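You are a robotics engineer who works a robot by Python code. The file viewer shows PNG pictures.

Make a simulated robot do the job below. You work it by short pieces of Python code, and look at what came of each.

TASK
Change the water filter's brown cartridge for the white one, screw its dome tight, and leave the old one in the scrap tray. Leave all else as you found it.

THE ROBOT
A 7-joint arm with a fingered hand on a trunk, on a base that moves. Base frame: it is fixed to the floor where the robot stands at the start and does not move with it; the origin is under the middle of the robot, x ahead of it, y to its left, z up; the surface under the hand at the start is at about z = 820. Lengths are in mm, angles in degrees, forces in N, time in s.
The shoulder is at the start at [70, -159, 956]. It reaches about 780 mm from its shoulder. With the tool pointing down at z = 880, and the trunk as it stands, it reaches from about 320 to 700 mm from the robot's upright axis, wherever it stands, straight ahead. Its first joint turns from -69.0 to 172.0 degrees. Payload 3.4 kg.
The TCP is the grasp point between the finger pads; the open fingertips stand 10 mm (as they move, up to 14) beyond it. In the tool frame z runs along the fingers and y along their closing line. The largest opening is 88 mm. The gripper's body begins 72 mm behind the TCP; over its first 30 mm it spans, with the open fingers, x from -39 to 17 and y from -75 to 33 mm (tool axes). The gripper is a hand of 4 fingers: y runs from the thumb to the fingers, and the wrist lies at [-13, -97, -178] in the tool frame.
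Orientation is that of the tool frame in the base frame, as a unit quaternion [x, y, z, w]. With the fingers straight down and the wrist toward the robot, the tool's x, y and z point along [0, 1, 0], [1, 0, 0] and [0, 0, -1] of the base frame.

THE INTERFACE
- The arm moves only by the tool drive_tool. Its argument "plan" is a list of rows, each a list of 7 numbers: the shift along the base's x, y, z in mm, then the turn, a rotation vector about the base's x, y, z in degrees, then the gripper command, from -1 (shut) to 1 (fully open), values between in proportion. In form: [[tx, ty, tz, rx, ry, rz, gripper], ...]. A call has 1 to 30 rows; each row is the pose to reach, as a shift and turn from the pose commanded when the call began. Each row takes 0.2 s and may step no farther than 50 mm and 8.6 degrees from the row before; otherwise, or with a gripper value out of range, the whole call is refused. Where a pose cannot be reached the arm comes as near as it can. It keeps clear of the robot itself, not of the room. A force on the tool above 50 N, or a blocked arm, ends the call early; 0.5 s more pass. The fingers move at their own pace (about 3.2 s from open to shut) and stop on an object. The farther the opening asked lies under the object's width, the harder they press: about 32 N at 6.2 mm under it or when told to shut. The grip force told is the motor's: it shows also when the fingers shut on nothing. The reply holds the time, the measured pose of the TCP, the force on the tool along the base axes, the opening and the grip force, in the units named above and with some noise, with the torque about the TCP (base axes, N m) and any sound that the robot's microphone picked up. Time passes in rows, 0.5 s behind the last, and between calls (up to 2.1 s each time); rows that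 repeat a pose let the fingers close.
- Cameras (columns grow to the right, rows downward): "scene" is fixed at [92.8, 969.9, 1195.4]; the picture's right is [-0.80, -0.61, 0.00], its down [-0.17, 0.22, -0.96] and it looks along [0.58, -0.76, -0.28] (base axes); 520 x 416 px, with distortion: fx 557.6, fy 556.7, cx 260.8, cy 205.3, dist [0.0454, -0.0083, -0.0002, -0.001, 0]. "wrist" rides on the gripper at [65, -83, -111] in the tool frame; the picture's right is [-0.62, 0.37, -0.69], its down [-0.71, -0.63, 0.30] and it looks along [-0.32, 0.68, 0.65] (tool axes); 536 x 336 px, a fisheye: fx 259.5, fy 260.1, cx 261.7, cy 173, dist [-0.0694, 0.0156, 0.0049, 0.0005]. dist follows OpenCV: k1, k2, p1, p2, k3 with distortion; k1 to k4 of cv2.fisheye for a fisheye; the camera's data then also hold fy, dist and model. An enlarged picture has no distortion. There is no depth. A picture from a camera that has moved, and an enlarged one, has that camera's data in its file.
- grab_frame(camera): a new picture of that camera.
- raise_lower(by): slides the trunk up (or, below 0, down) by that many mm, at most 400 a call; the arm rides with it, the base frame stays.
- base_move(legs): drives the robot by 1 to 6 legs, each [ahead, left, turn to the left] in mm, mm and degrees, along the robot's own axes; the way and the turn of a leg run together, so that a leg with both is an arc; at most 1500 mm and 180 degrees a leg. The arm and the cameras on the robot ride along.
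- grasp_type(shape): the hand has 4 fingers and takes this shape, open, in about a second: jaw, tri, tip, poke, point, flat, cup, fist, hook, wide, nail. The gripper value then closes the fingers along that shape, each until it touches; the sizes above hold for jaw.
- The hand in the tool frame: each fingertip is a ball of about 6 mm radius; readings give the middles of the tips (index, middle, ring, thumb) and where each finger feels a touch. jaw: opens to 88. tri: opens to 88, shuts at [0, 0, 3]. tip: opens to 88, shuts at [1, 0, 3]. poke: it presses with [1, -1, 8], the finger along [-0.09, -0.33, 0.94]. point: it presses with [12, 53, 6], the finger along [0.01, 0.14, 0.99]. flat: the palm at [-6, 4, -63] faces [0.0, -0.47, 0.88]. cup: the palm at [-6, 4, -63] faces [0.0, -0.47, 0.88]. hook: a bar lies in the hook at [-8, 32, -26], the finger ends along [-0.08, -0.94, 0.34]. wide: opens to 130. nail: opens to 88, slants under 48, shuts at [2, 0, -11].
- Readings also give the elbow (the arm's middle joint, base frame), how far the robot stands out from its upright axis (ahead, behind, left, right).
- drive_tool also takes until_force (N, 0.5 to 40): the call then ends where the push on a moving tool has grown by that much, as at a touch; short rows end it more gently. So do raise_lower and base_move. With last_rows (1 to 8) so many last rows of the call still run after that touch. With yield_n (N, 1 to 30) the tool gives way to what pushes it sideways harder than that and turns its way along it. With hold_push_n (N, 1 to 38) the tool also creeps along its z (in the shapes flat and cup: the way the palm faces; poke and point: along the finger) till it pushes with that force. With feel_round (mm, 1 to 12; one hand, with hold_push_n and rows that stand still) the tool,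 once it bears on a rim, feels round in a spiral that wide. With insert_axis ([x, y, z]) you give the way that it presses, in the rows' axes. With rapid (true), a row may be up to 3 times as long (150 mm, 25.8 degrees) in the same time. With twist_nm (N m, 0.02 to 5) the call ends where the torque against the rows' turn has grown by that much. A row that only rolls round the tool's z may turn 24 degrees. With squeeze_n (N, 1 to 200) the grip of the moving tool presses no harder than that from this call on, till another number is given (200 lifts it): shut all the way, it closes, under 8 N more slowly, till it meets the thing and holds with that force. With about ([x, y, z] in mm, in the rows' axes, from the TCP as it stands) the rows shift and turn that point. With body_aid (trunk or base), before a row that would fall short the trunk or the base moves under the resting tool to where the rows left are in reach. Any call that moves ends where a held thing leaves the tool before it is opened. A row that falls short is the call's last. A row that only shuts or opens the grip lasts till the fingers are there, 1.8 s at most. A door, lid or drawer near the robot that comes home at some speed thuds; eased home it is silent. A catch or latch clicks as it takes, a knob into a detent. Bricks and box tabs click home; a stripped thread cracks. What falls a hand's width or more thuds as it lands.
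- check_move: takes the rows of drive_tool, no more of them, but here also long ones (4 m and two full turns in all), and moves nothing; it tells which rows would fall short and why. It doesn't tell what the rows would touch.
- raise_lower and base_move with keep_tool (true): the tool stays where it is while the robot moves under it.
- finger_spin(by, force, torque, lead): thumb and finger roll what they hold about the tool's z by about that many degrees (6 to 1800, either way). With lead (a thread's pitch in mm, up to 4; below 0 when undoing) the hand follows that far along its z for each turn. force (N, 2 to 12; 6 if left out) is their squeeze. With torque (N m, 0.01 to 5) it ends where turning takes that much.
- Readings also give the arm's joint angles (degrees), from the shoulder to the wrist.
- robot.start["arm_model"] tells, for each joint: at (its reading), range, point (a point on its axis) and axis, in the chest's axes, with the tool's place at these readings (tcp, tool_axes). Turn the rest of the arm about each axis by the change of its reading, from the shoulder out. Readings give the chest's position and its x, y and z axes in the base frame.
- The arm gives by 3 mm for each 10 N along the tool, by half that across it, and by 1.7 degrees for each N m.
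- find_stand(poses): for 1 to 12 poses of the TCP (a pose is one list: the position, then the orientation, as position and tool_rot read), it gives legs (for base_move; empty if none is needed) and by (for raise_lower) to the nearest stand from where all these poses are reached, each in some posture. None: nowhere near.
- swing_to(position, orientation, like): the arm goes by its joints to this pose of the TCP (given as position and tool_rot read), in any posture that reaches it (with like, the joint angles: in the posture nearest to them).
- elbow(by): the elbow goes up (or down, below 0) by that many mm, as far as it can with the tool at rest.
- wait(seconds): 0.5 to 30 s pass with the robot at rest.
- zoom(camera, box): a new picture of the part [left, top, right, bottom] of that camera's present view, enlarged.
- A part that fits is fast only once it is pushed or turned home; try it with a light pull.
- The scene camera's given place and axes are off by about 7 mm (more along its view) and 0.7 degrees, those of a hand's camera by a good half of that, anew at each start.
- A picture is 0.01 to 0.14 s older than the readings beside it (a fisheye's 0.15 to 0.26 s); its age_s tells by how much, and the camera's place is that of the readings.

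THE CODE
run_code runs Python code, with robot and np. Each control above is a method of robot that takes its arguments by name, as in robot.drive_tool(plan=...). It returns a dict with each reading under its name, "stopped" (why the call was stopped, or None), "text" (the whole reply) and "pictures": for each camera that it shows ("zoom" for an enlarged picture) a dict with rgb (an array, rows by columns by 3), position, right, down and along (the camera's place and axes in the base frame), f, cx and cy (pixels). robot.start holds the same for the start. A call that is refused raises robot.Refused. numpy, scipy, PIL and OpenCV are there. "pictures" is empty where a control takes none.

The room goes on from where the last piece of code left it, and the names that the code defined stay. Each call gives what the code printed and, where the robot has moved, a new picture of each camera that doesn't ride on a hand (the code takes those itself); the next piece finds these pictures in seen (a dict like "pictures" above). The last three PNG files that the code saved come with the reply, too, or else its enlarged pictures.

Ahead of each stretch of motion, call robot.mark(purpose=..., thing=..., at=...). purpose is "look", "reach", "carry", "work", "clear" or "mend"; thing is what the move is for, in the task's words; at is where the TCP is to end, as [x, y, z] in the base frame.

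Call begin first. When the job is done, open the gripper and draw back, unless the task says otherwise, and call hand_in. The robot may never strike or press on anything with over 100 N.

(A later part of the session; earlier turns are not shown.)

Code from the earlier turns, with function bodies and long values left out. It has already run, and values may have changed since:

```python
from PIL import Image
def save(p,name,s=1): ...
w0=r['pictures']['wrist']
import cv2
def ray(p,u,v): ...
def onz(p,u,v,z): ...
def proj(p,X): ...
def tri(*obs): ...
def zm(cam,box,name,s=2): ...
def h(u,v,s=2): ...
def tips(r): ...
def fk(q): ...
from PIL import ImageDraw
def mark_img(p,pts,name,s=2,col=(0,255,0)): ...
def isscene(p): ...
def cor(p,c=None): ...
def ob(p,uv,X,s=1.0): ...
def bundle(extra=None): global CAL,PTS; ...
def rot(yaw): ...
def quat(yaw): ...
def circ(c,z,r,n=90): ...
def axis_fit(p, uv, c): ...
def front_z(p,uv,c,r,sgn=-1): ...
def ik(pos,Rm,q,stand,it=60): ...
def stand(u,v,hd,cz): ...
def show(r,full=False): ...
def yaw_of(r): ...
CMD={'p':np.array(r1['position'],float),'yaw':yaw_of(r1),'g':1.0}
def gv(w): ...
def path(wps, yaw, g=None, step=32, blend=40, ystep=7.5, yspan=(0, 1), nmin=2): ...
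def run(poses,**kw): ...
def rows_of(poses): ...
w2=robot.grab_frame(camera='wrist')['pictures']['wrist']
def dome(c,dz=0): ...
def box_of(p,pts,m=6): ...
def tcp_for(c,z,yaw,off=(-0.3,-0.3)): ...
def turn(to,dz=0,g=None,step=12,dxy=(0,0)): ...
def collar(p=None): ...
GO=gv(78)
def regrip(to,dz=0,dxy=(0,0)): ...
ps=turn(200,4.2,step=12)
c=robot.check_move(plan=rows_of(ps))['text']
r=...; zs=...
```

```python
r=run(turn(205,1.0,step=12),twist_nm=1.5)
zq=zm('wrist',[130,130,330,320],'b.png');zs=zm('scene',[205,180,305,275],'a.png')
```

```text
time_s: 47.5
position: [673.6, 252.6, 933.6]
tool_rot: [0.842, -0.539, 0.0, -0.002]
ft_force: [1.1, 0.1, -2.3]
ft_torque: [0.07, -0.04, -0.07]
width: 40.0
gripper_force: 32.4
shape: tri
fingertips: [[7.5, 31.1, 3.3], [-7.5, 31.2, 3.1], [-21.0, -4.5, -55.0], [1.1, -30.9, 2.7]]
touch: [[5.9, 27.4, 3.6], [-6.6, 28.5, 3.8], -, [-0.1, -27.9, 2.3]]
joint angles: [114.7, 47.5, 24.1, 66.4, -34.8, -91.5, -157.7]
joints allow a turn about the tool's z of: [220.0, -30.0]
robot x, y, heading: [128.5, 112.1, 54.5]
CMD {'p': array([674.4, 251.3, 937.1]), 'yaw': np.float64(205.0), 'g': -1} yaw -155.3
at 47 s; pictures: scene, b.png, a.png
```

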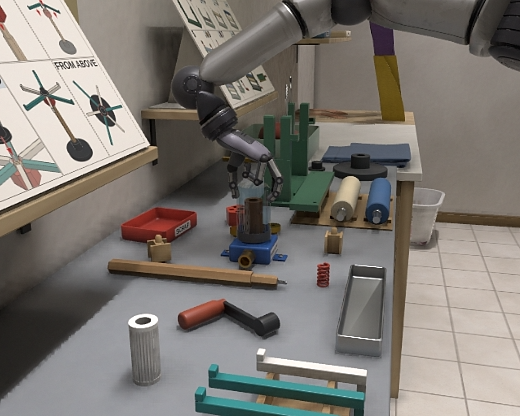

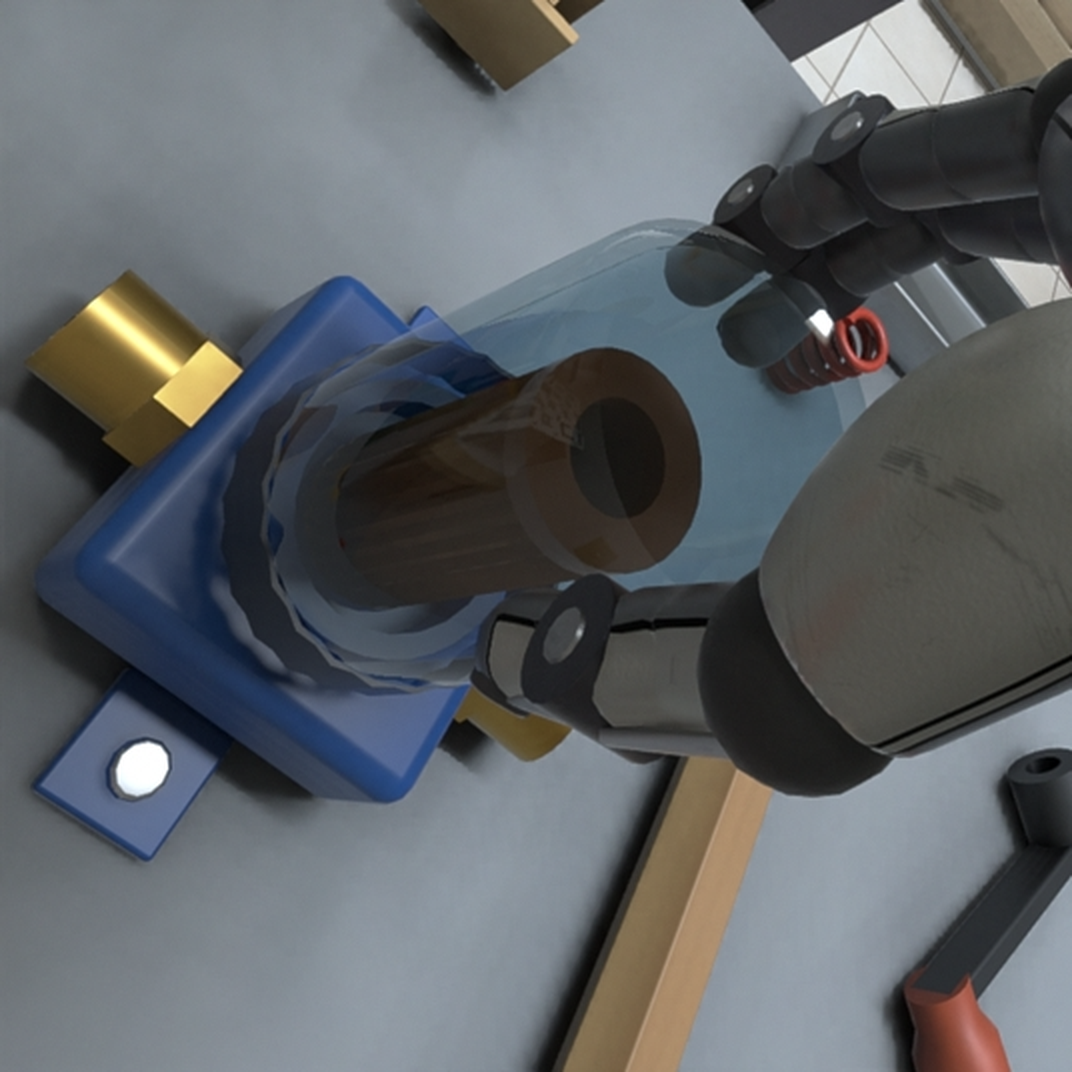

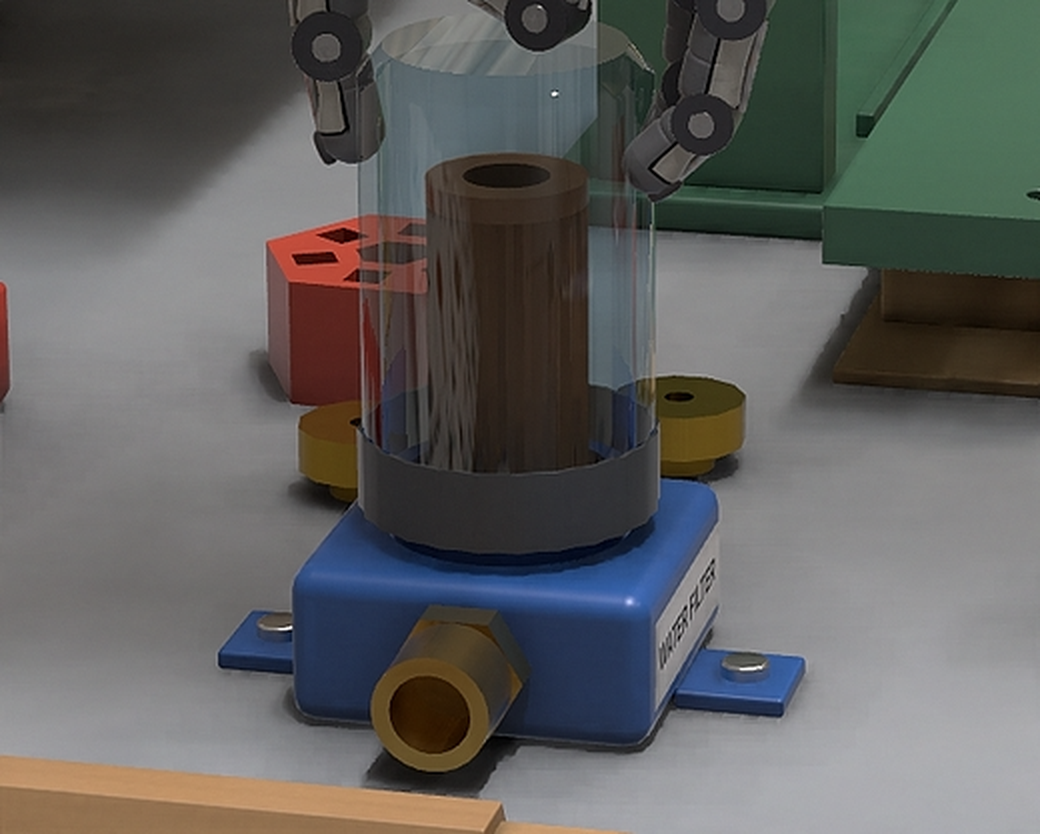

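```python
r=run(regrip(-20,dz=-2,dxy=(0,0)));rg4=r
zq4=zm('wrist',[130,130,330,320],'c.png')
if not r['stopped']:
    r=run(turn(90,3.6,step=12),twist_nm=1.5)
    zq=zm('wrist',[130,130,330,320],'b.png');zs=zm('scene',[205,180,305,275],'a.png')
```

```text
time_s: 53.7
position: [672.2, 251.4, 934.1]
tool_rot: [0.82, 0.573, -0.001, -0.002]
ft_force: [-3.8, -0.2, 0.5]
ft_torque: [0.04, 0.12, 0.04]
width: 46.9
gripper_force: 31.7
shape: tri
fingertips: [[6.7, 33.0, 4.4], [-8.6, 31.2, 2.7], [-20.4, -6.0, -52.0], [0.4, -30.5, 2.7]]
touch: [[6.1, 30.2, 4.6], [-6.7, 28.9, 1.8], -, [0.9, -27.0, 3.1]]
joint angles: [137.7, 9.9, -15.5, 117.6, 85.1, 26.9, -32.9]
joints allow a turn about the tool's z of: [300.0, -250.0]
robot x, y, heading: [128.5, 112.1, 54.5]
CMD {'p': array([674.4, 251.3, 935.1]), 'yaw': -20, 'g': -1} yaw -20.1
time_s: 56.4
position: [676.1, 250.9, 934.2]
tool_rot: [0.002, 1.0, -0.005, 0.0]
ft_force: [3.2, -2.5, -6.1]
ft_torque: [-0.06, -0.05, 0.01]
width: 46.1
gripper_force: 32.1
shape: tri
fingertips: [[6.7, 33.0, 4.4], [-8.4, 31.8, 2.5], [-21.3, -2.9, -55.2], [0.4, -30.5, 2.7]]
touch: [[6.2, 30.0, 5.1], [-7.1, 29.1, 2.8], -, [0.4, -26.8, 3.0]]
joint angles: [165.3, 63.9, -21.9, 104.4, -22.0, -24.4, -70.0]
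joints allow a turn about the tool's z of: [100.0, -140.0]
robot x, y, heading: [128.6, 112.1, 54.5]
CMD {'p': array([674.4, 251.3, 938.7]), 'yaw': np.float64(90.0), 'g': -1} yaw 89.8
at 56 s; pictures: scene, c.png, b.png, a.png
```

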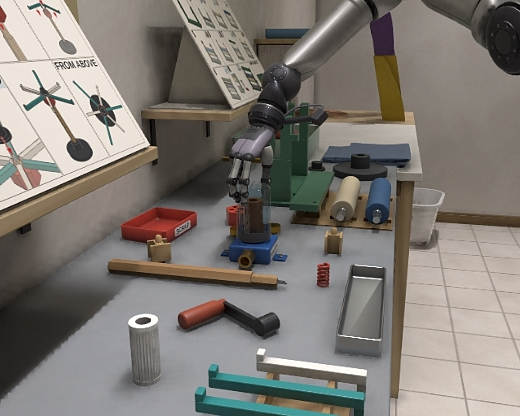

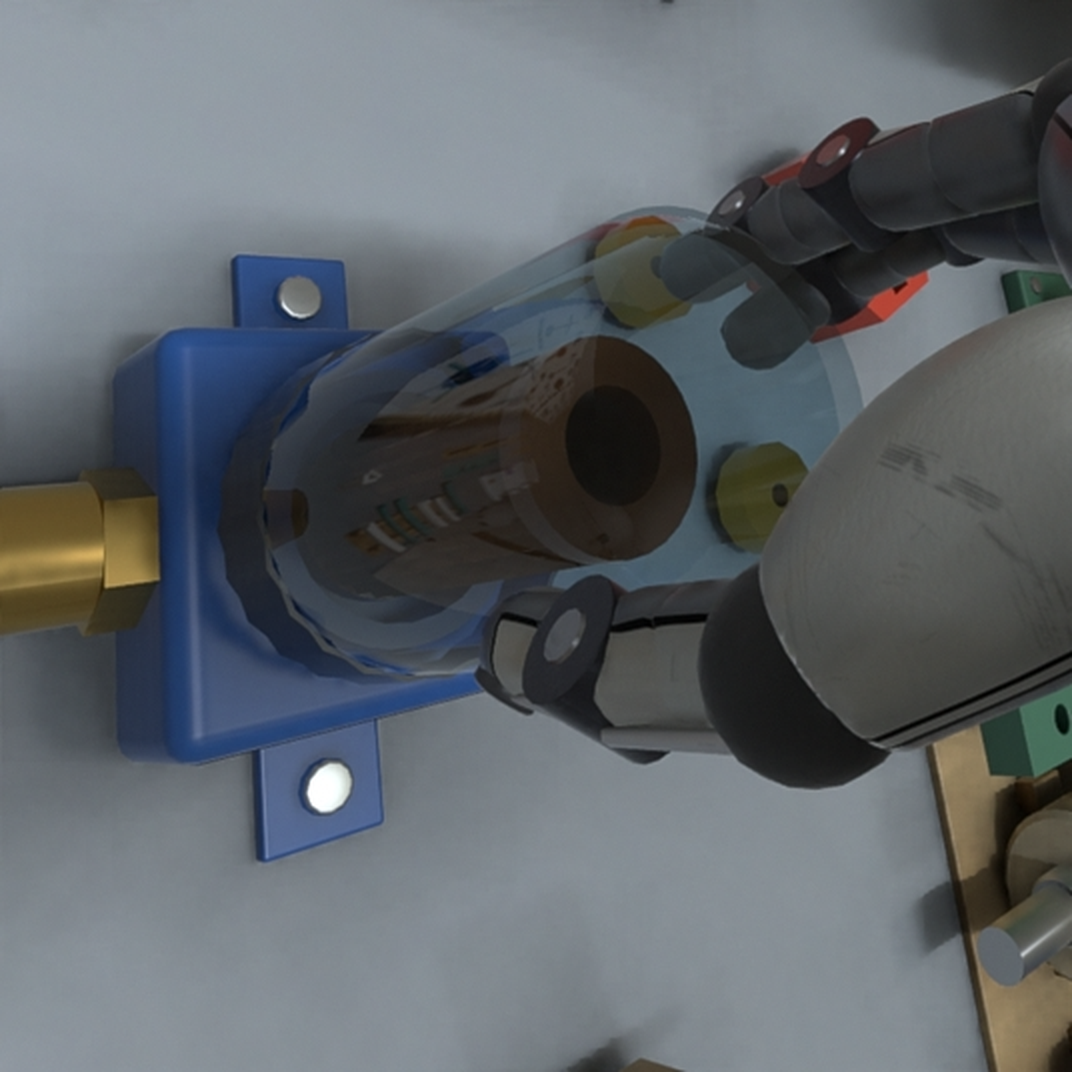

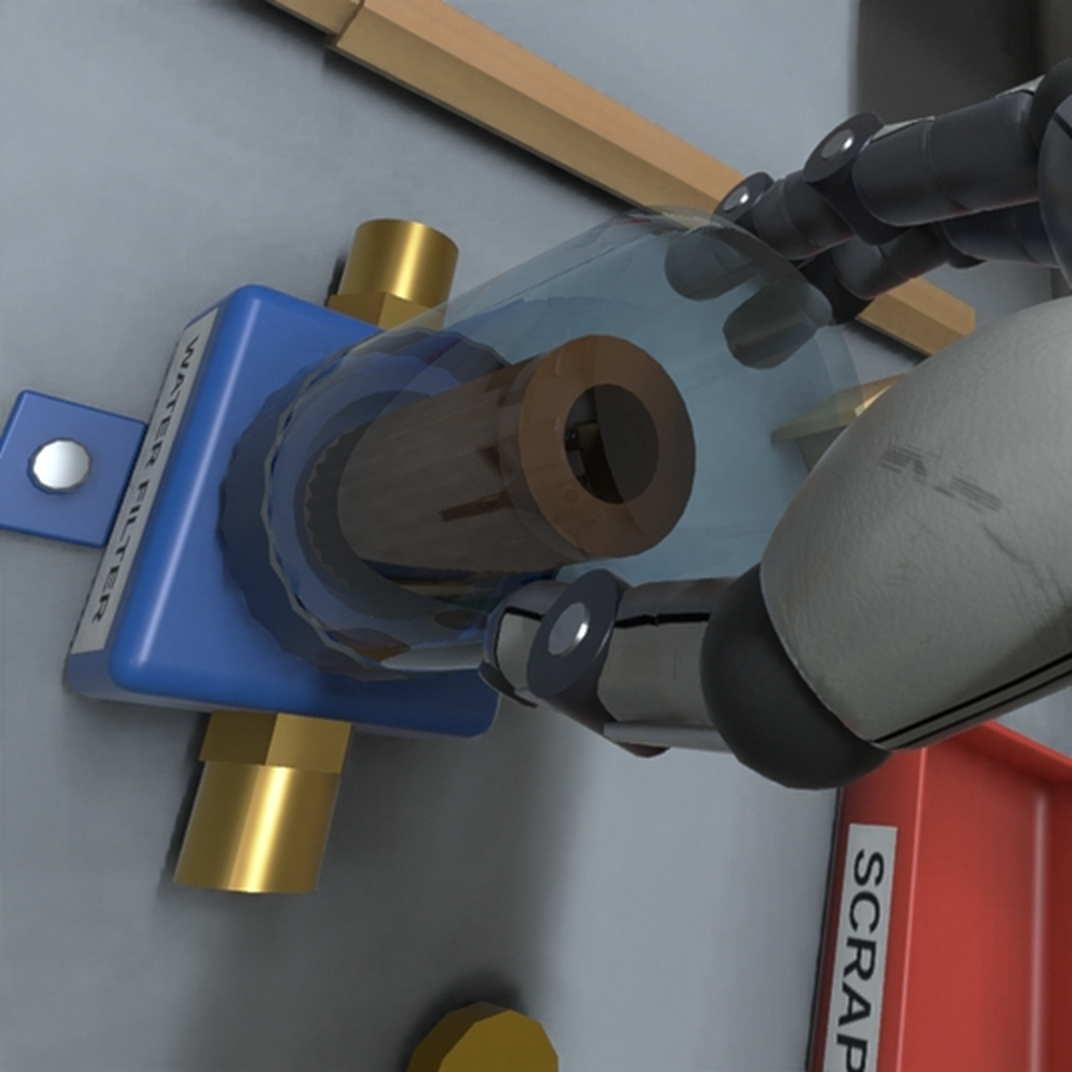

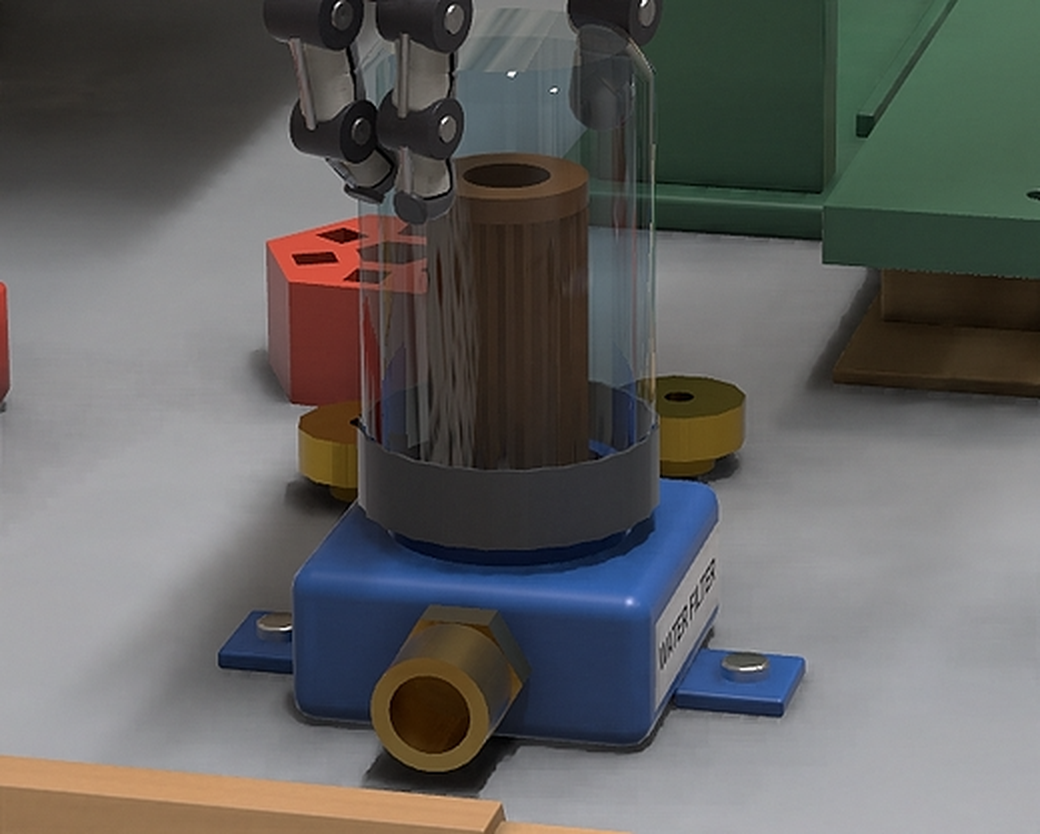

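```python
r=run(turn(205,1.0,step=12),twist_nm=1.5)
zq=zm('wrist',[130,130,330,320],'b.png');zs=zm('scene',[205,180,305,275],'a.png')
```

```text
time_s: 59.1
position: [674.1, 253.5, 935.8]
tool_rot: [0.842, -0.54, -0.002, -0.004]
ft_force: [2.2, 4.0, -6.4]
ft_torque: [0.1, -0.11, -0.01]
width: 45.8
gripper_force: 32.2
shape: tri
fingertips: [[5.8, 33.3, 4.8], [-8.4, 31.8, 2.5], [-21.3, -2.9, -55.2], [0.4, -30.5, 2.7]]
touch: [[5.6, 30.1, 5.5], [-7.2, 29.1, 3.2], -, [-0.1, -26.9, 2.1]]
joint angles: [115.0, 48.0, 24.8, 66.5, -35.3, -91.9, -157.4]
joints allow a turn about the tool's z of: [220.0, -30.0]
robot x, y, heading: [128.5, 112.1, 54.5]
CMD {'p': array([674.4, 251.3, 939.7]), 'yaw': np.float64(205.0), 'g': -1} yaw -155.3
at 59 s; pictures: scene, b.png, a.png
```

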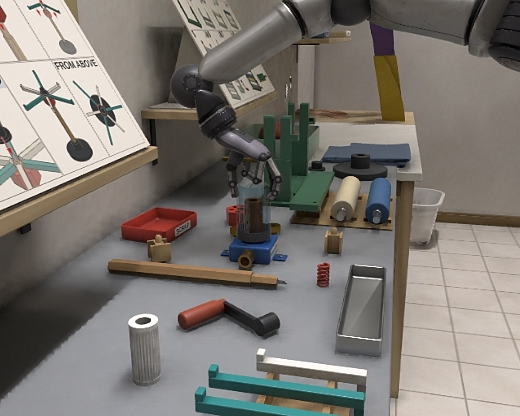

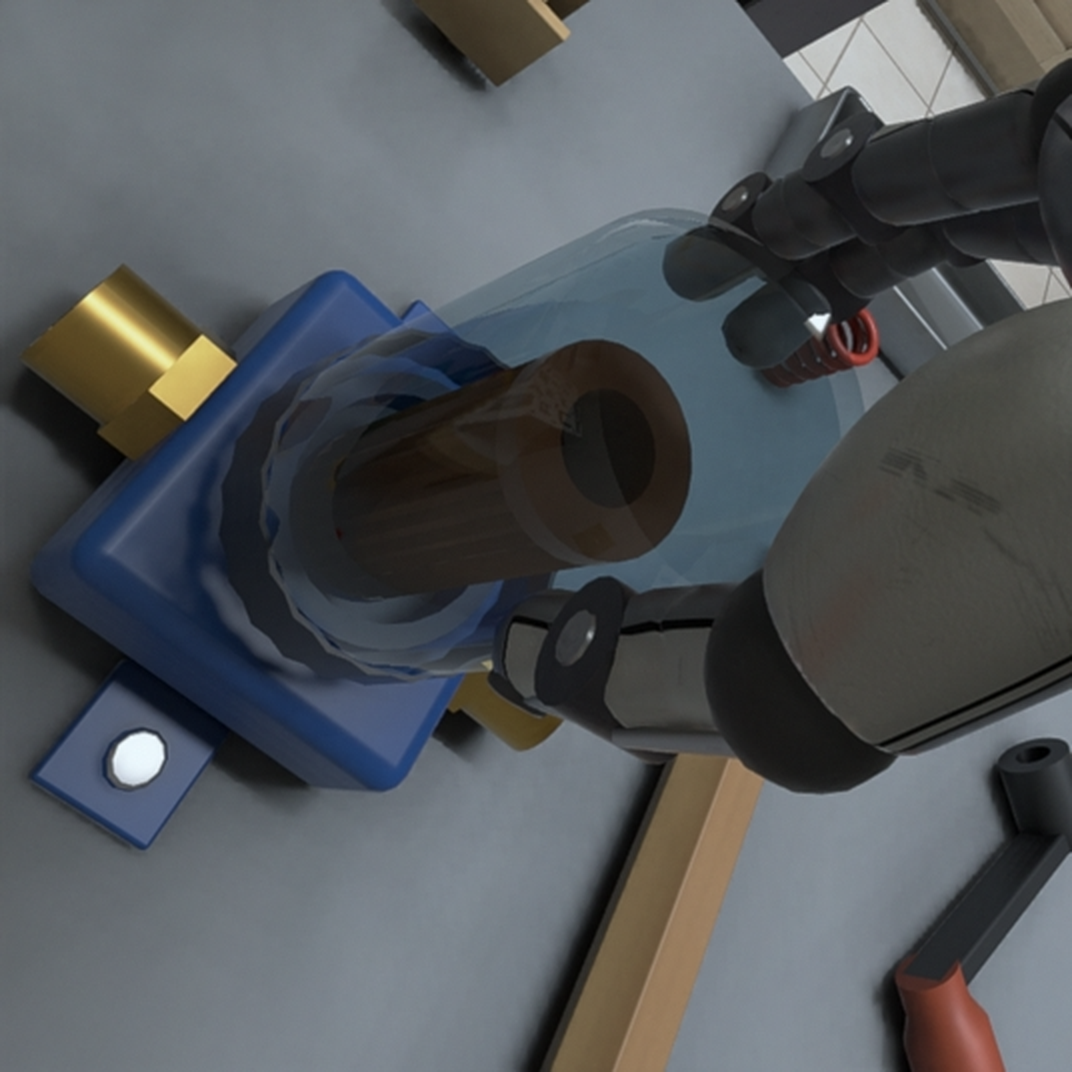

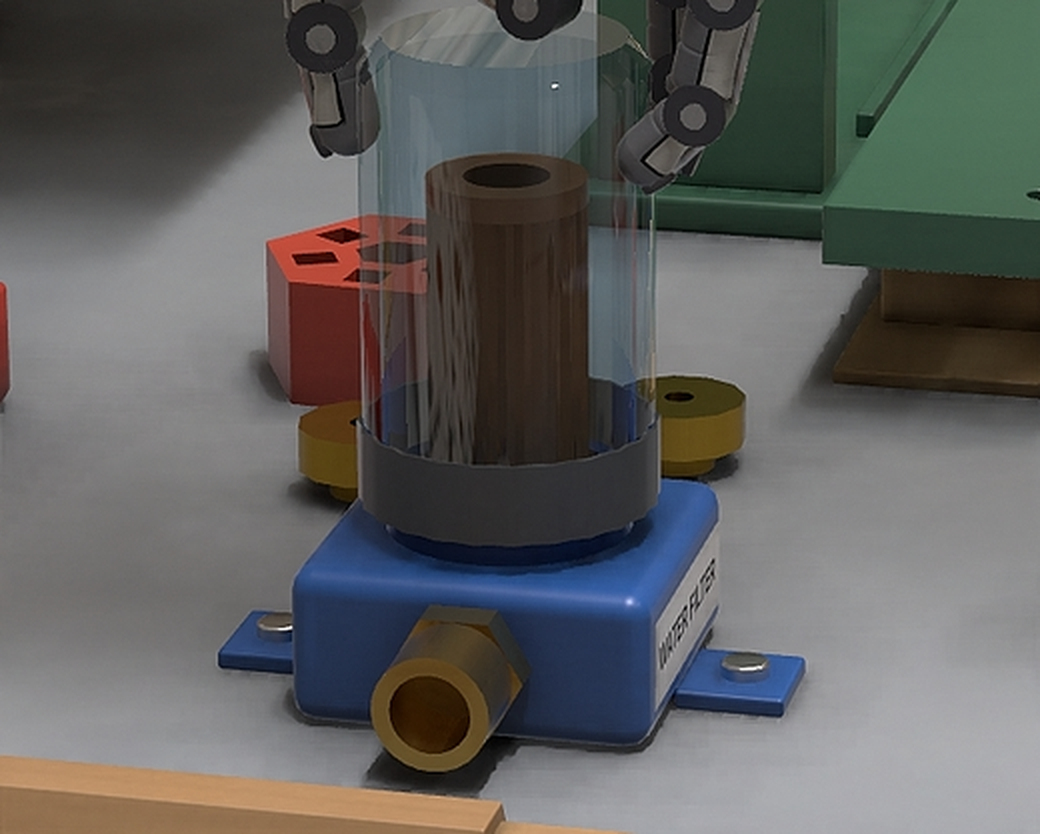

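```python
r=run(regrip(-20,dz=-1,dxy=(0,0)));rg5=r
zq5=zm('wrist',[130,130,330,320],'c.png')
if not r['stopped']:
    r=run(turn(70,3.2,step=12),twist_nm=1.5)
    zq=zm('wrist',[130,130,330,320],'b.png');zs=zm('scene',[205,180,305,275],'a.png')
```

```text
time_s: 65.9
position: [673.2, 251.5, 936.9]
tool_rot: [0.821, 0.571, -0.001, 0.0]
ft_force: [-1.9, -1.2, -0.6]
ft_torque: [0.04, 0.01, -0.06]
width: 41.3
gripper_force: 31.8
shape: tri
fingertips: [[8.3, 31.4, 2.2], [-8.5, 30.1, 2.8], [-21.3, -5.7, -50.2], [0.3, -31.3, 2.8]]
touch: [[7.9, 28.3, 3.2], [-7.6, 28.9, 2.3], -, [-0.2, -28.3, 2.9]]
joint angles: [138.6, 10.8, -14.9, 117.7, 85.5, 28.4, -33.9]
joints allow a turn about the tool's z of: [300.0, -250.0]
robot x, y, heading: [128.5, 112.1, 54.5]
CMD {'p': array([674.4, 251.3, 938.7]), 'yaw': -20, 'g': -1} yaw -20.4
time_s: 68.2
position: [674.2, 251.4, 938.1]
tool_rot: [0.174, 0.985, -0.002, -0.001]
ft_force: [2.1, 0.6, -2.3]
ft_torque: [0.04, -0.03, -0.02]
width: 40.4
gripper_force: 32.3
shape: tri
fingertips: [[8.3, 31.4, 2.2], [-8.5, 30.1, 2.8], [-20.4, -2.8, -55.6], [0.3, -31.3, 2.8]]
touch: [[7.8, 27.7, 2.7], [-7.1, 26.8, 2.9], -, [0.1, -28.5, 3.9]]
joint angles: [164.1, 54.8, -26.0, 112.9, -14.7, -6.1, -56.1]
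joints allow a turn about the tool's z of: [80.0, -160.0]
robot x, y, heading: [128.5, 112.1, 54.5]
CMD {'p': array([674.4, 251.3, 941.9]), 'yaw': np.float64(70.0), 'g': -1} yaw 70.0
at 68 s; pictures: scene, c.png, b.png, a.png
```

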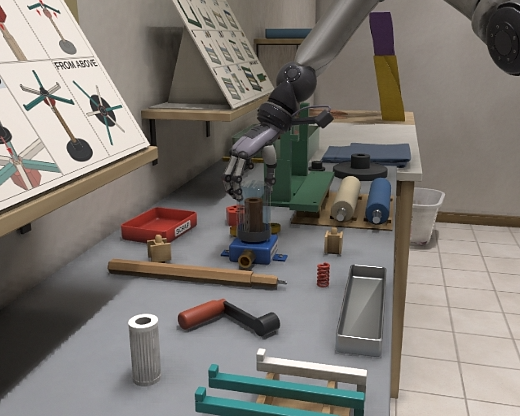

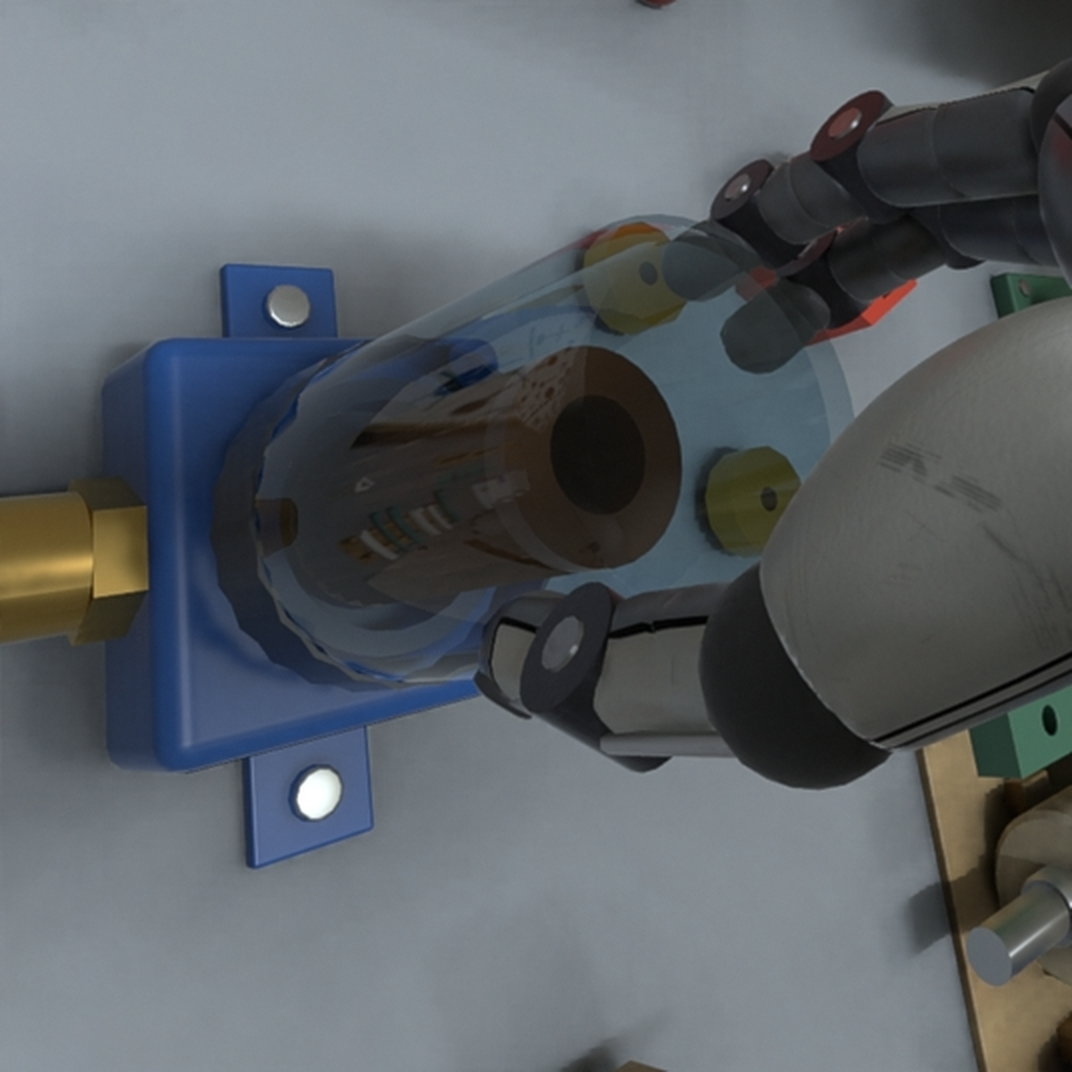

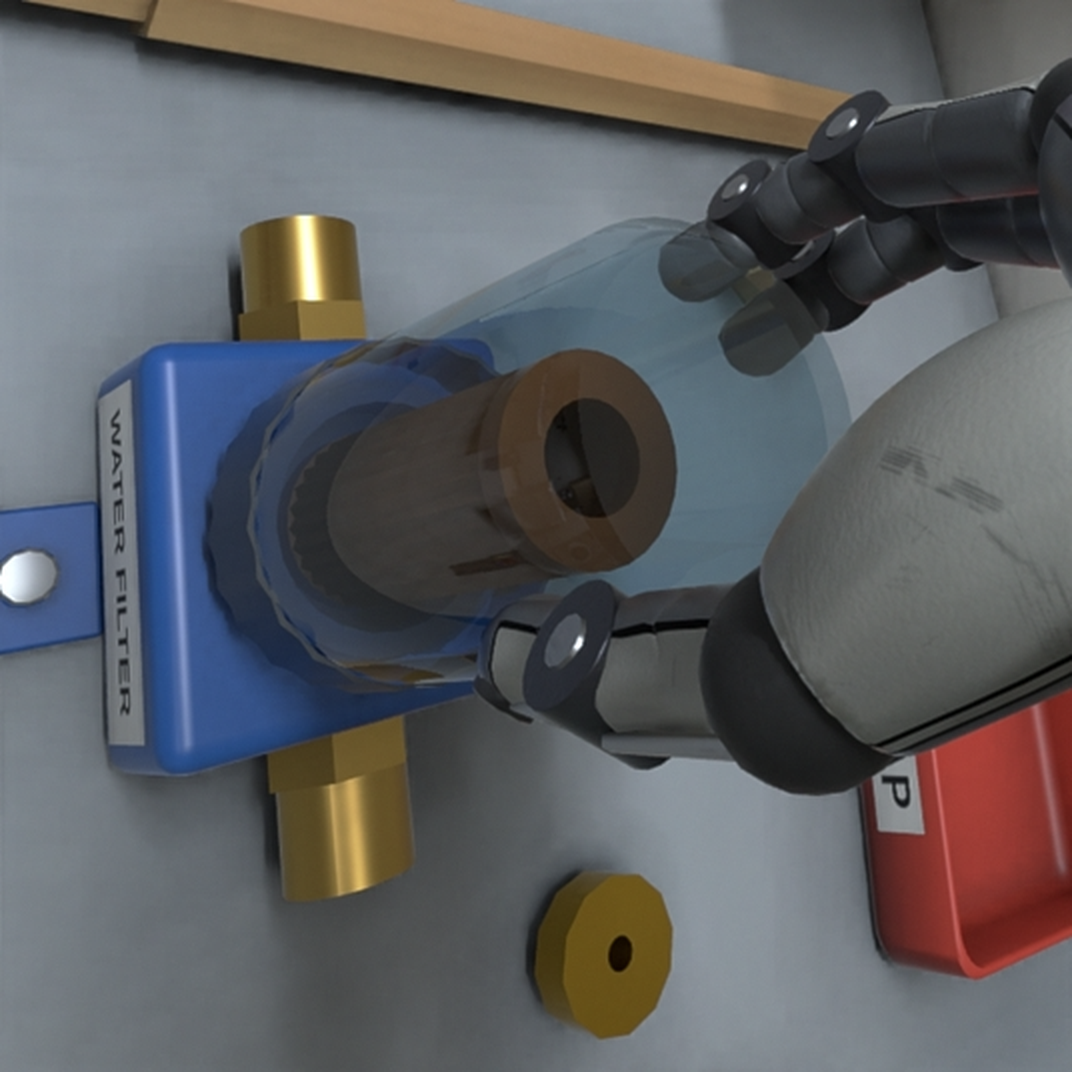

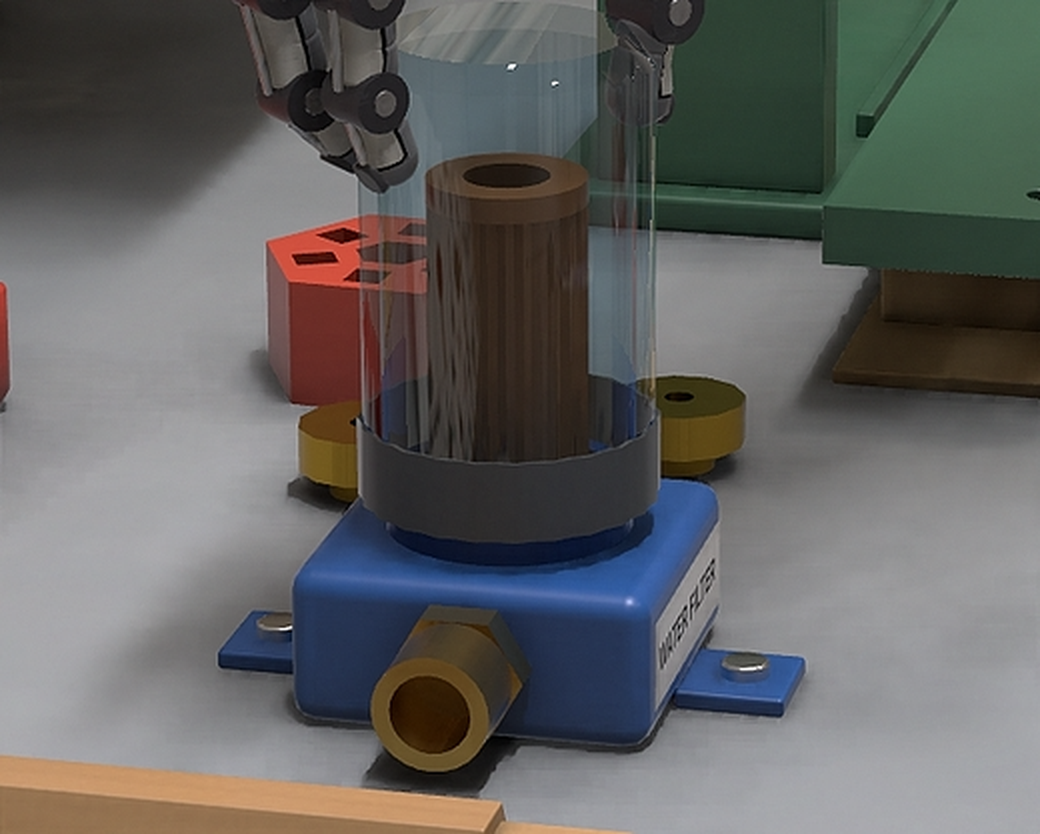

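```python
r=run(turn(205,2.6,step=12),twist_nm=1.5)
zq=zm('wrist',[130,130,330,320],'b.png');zs=zm('scene',[205,180,305,275],'a.png')
```

```text
time_s: 71.3
position: [673.6, 252.4, 943.2]
tool_rot: [0.843, -0.538, -0.003, 0.001]
ft_force: [-0.5, -1.0, -0.3]
ft_torque: [-0.04, 0.0, 0.01]
width: 41.0
gripper_force: 31.9
shape: tri
fingertips: [[7.5, 31.1, 2.9], [-8.5, 30.1, 2.8], [-20.4, -2.8, -55.6], [2.3, -31.0, 3.5]]
touch: [[6.3, 27.9, 2.6], [-7.5, 26.8, 2.9], -, [2.7, -28.0, 3.1]]
joint angles: [115.4, 47.7, 24.7, 65.9, -35.0, -93.5, -157.6]
joints allow a turn about the tool's z of: [220.0, -30.0]
robot x, y, heading: [128.6, 112.0, 54.5]
CMD {'p': array([674.4, 251.3, 944.5]), 'yaw': np.float64(205.0), 'g': -1} yaw -155.1
at 71 s; pictures: scene, b.png, a.png
```

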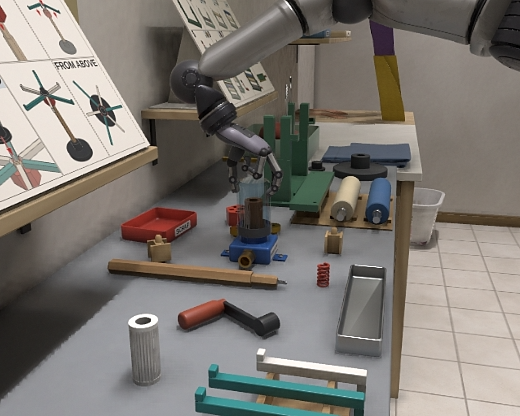

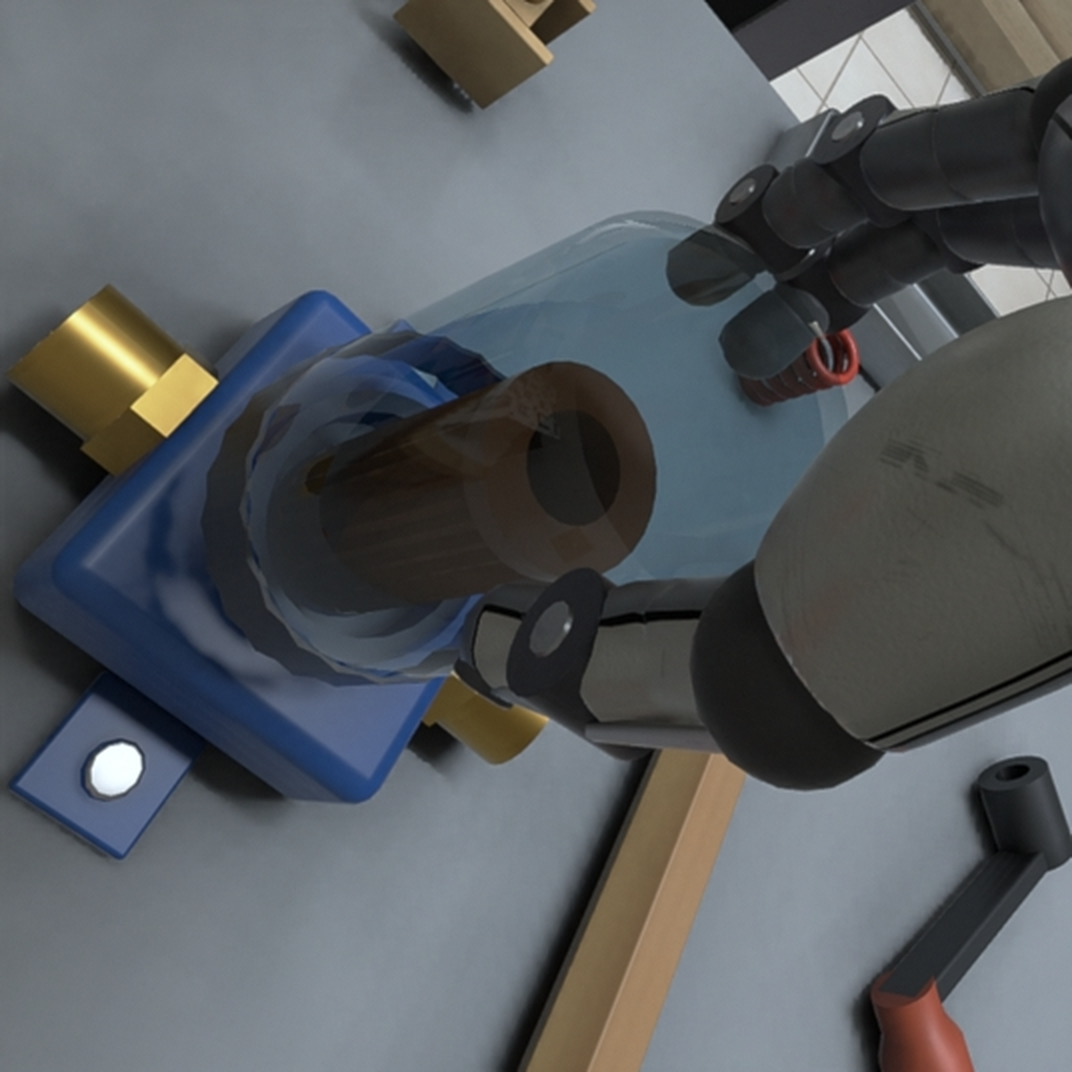

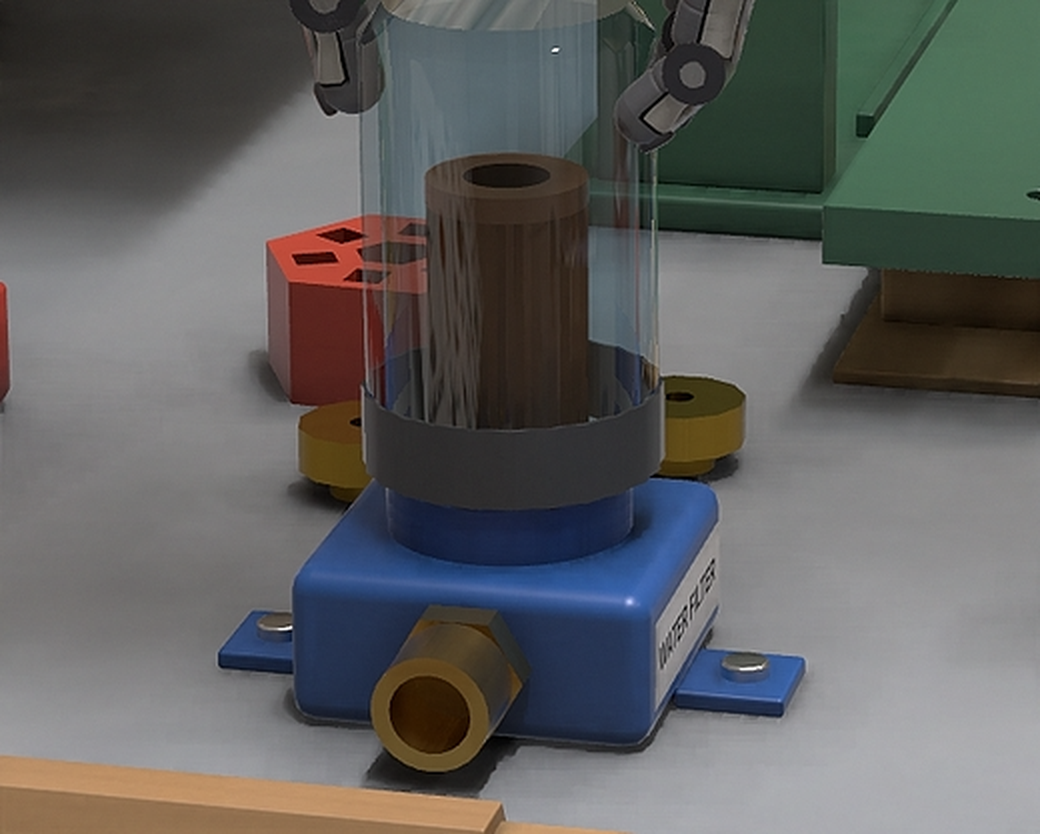

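```python
rfree=r;zq_free=zq;zs_free=zs
w3=robot.grab_frame(camera='wrist')['pictures']['wrist']
def topdown(p,name,z=821,x0=420,x1=1000,y0=20,y1=520,s=2,marks=()):
    xs=np.arange(x0,x1,1/s);ys=np.arange(y1,y0,-1/s);X,Y=np.meshgrid(xs,ys)
    uv=proj(cor(p),np.c_[X.ravel(),Y.ravel(),np.full(X.size,z)]).astype(np.float32)
    im=Image.fromarray(cv2.remap(p['rgb'],uv[:,0].reshape(X.shape),uv[:,1].reshape(X.shape),cv2.INTER_CUBIC));d=ImageDraw.Draw(im)
    for x in range((x0//50+1)*50,x1,50):
        for y in range((y0//50+1)*50,y1,50):
            u,v=(x-x0)*s,(y1-y)*s;d.ellipse([u-1,v-1,u+1,v+1],fill='yellow')
            if x%100==0 and y%100==0:d.text((u+2,v),f'{x},{y}',fill='yellow')
    for x,y,rr in marks: u,v=(x-x0)*s,(y1-y)*s;d.ellipse([u-rr*s,v-rr*s,u+rr*s,v+rr*s],outline='lime')
    im.save(name)
topdown(w3,'a.png',marks=[(572,228,30),(650,135,30)]);topdown(w0,'b.png',marks=[(572,228,30),(650,135,30),(893,265,16)]);topdown(w2,'c.png',marks=[(572,228,30),(650,135,30),(893,265,16)])
```

```text
at 71 s; pictures: a.png, b.png, c.png
```

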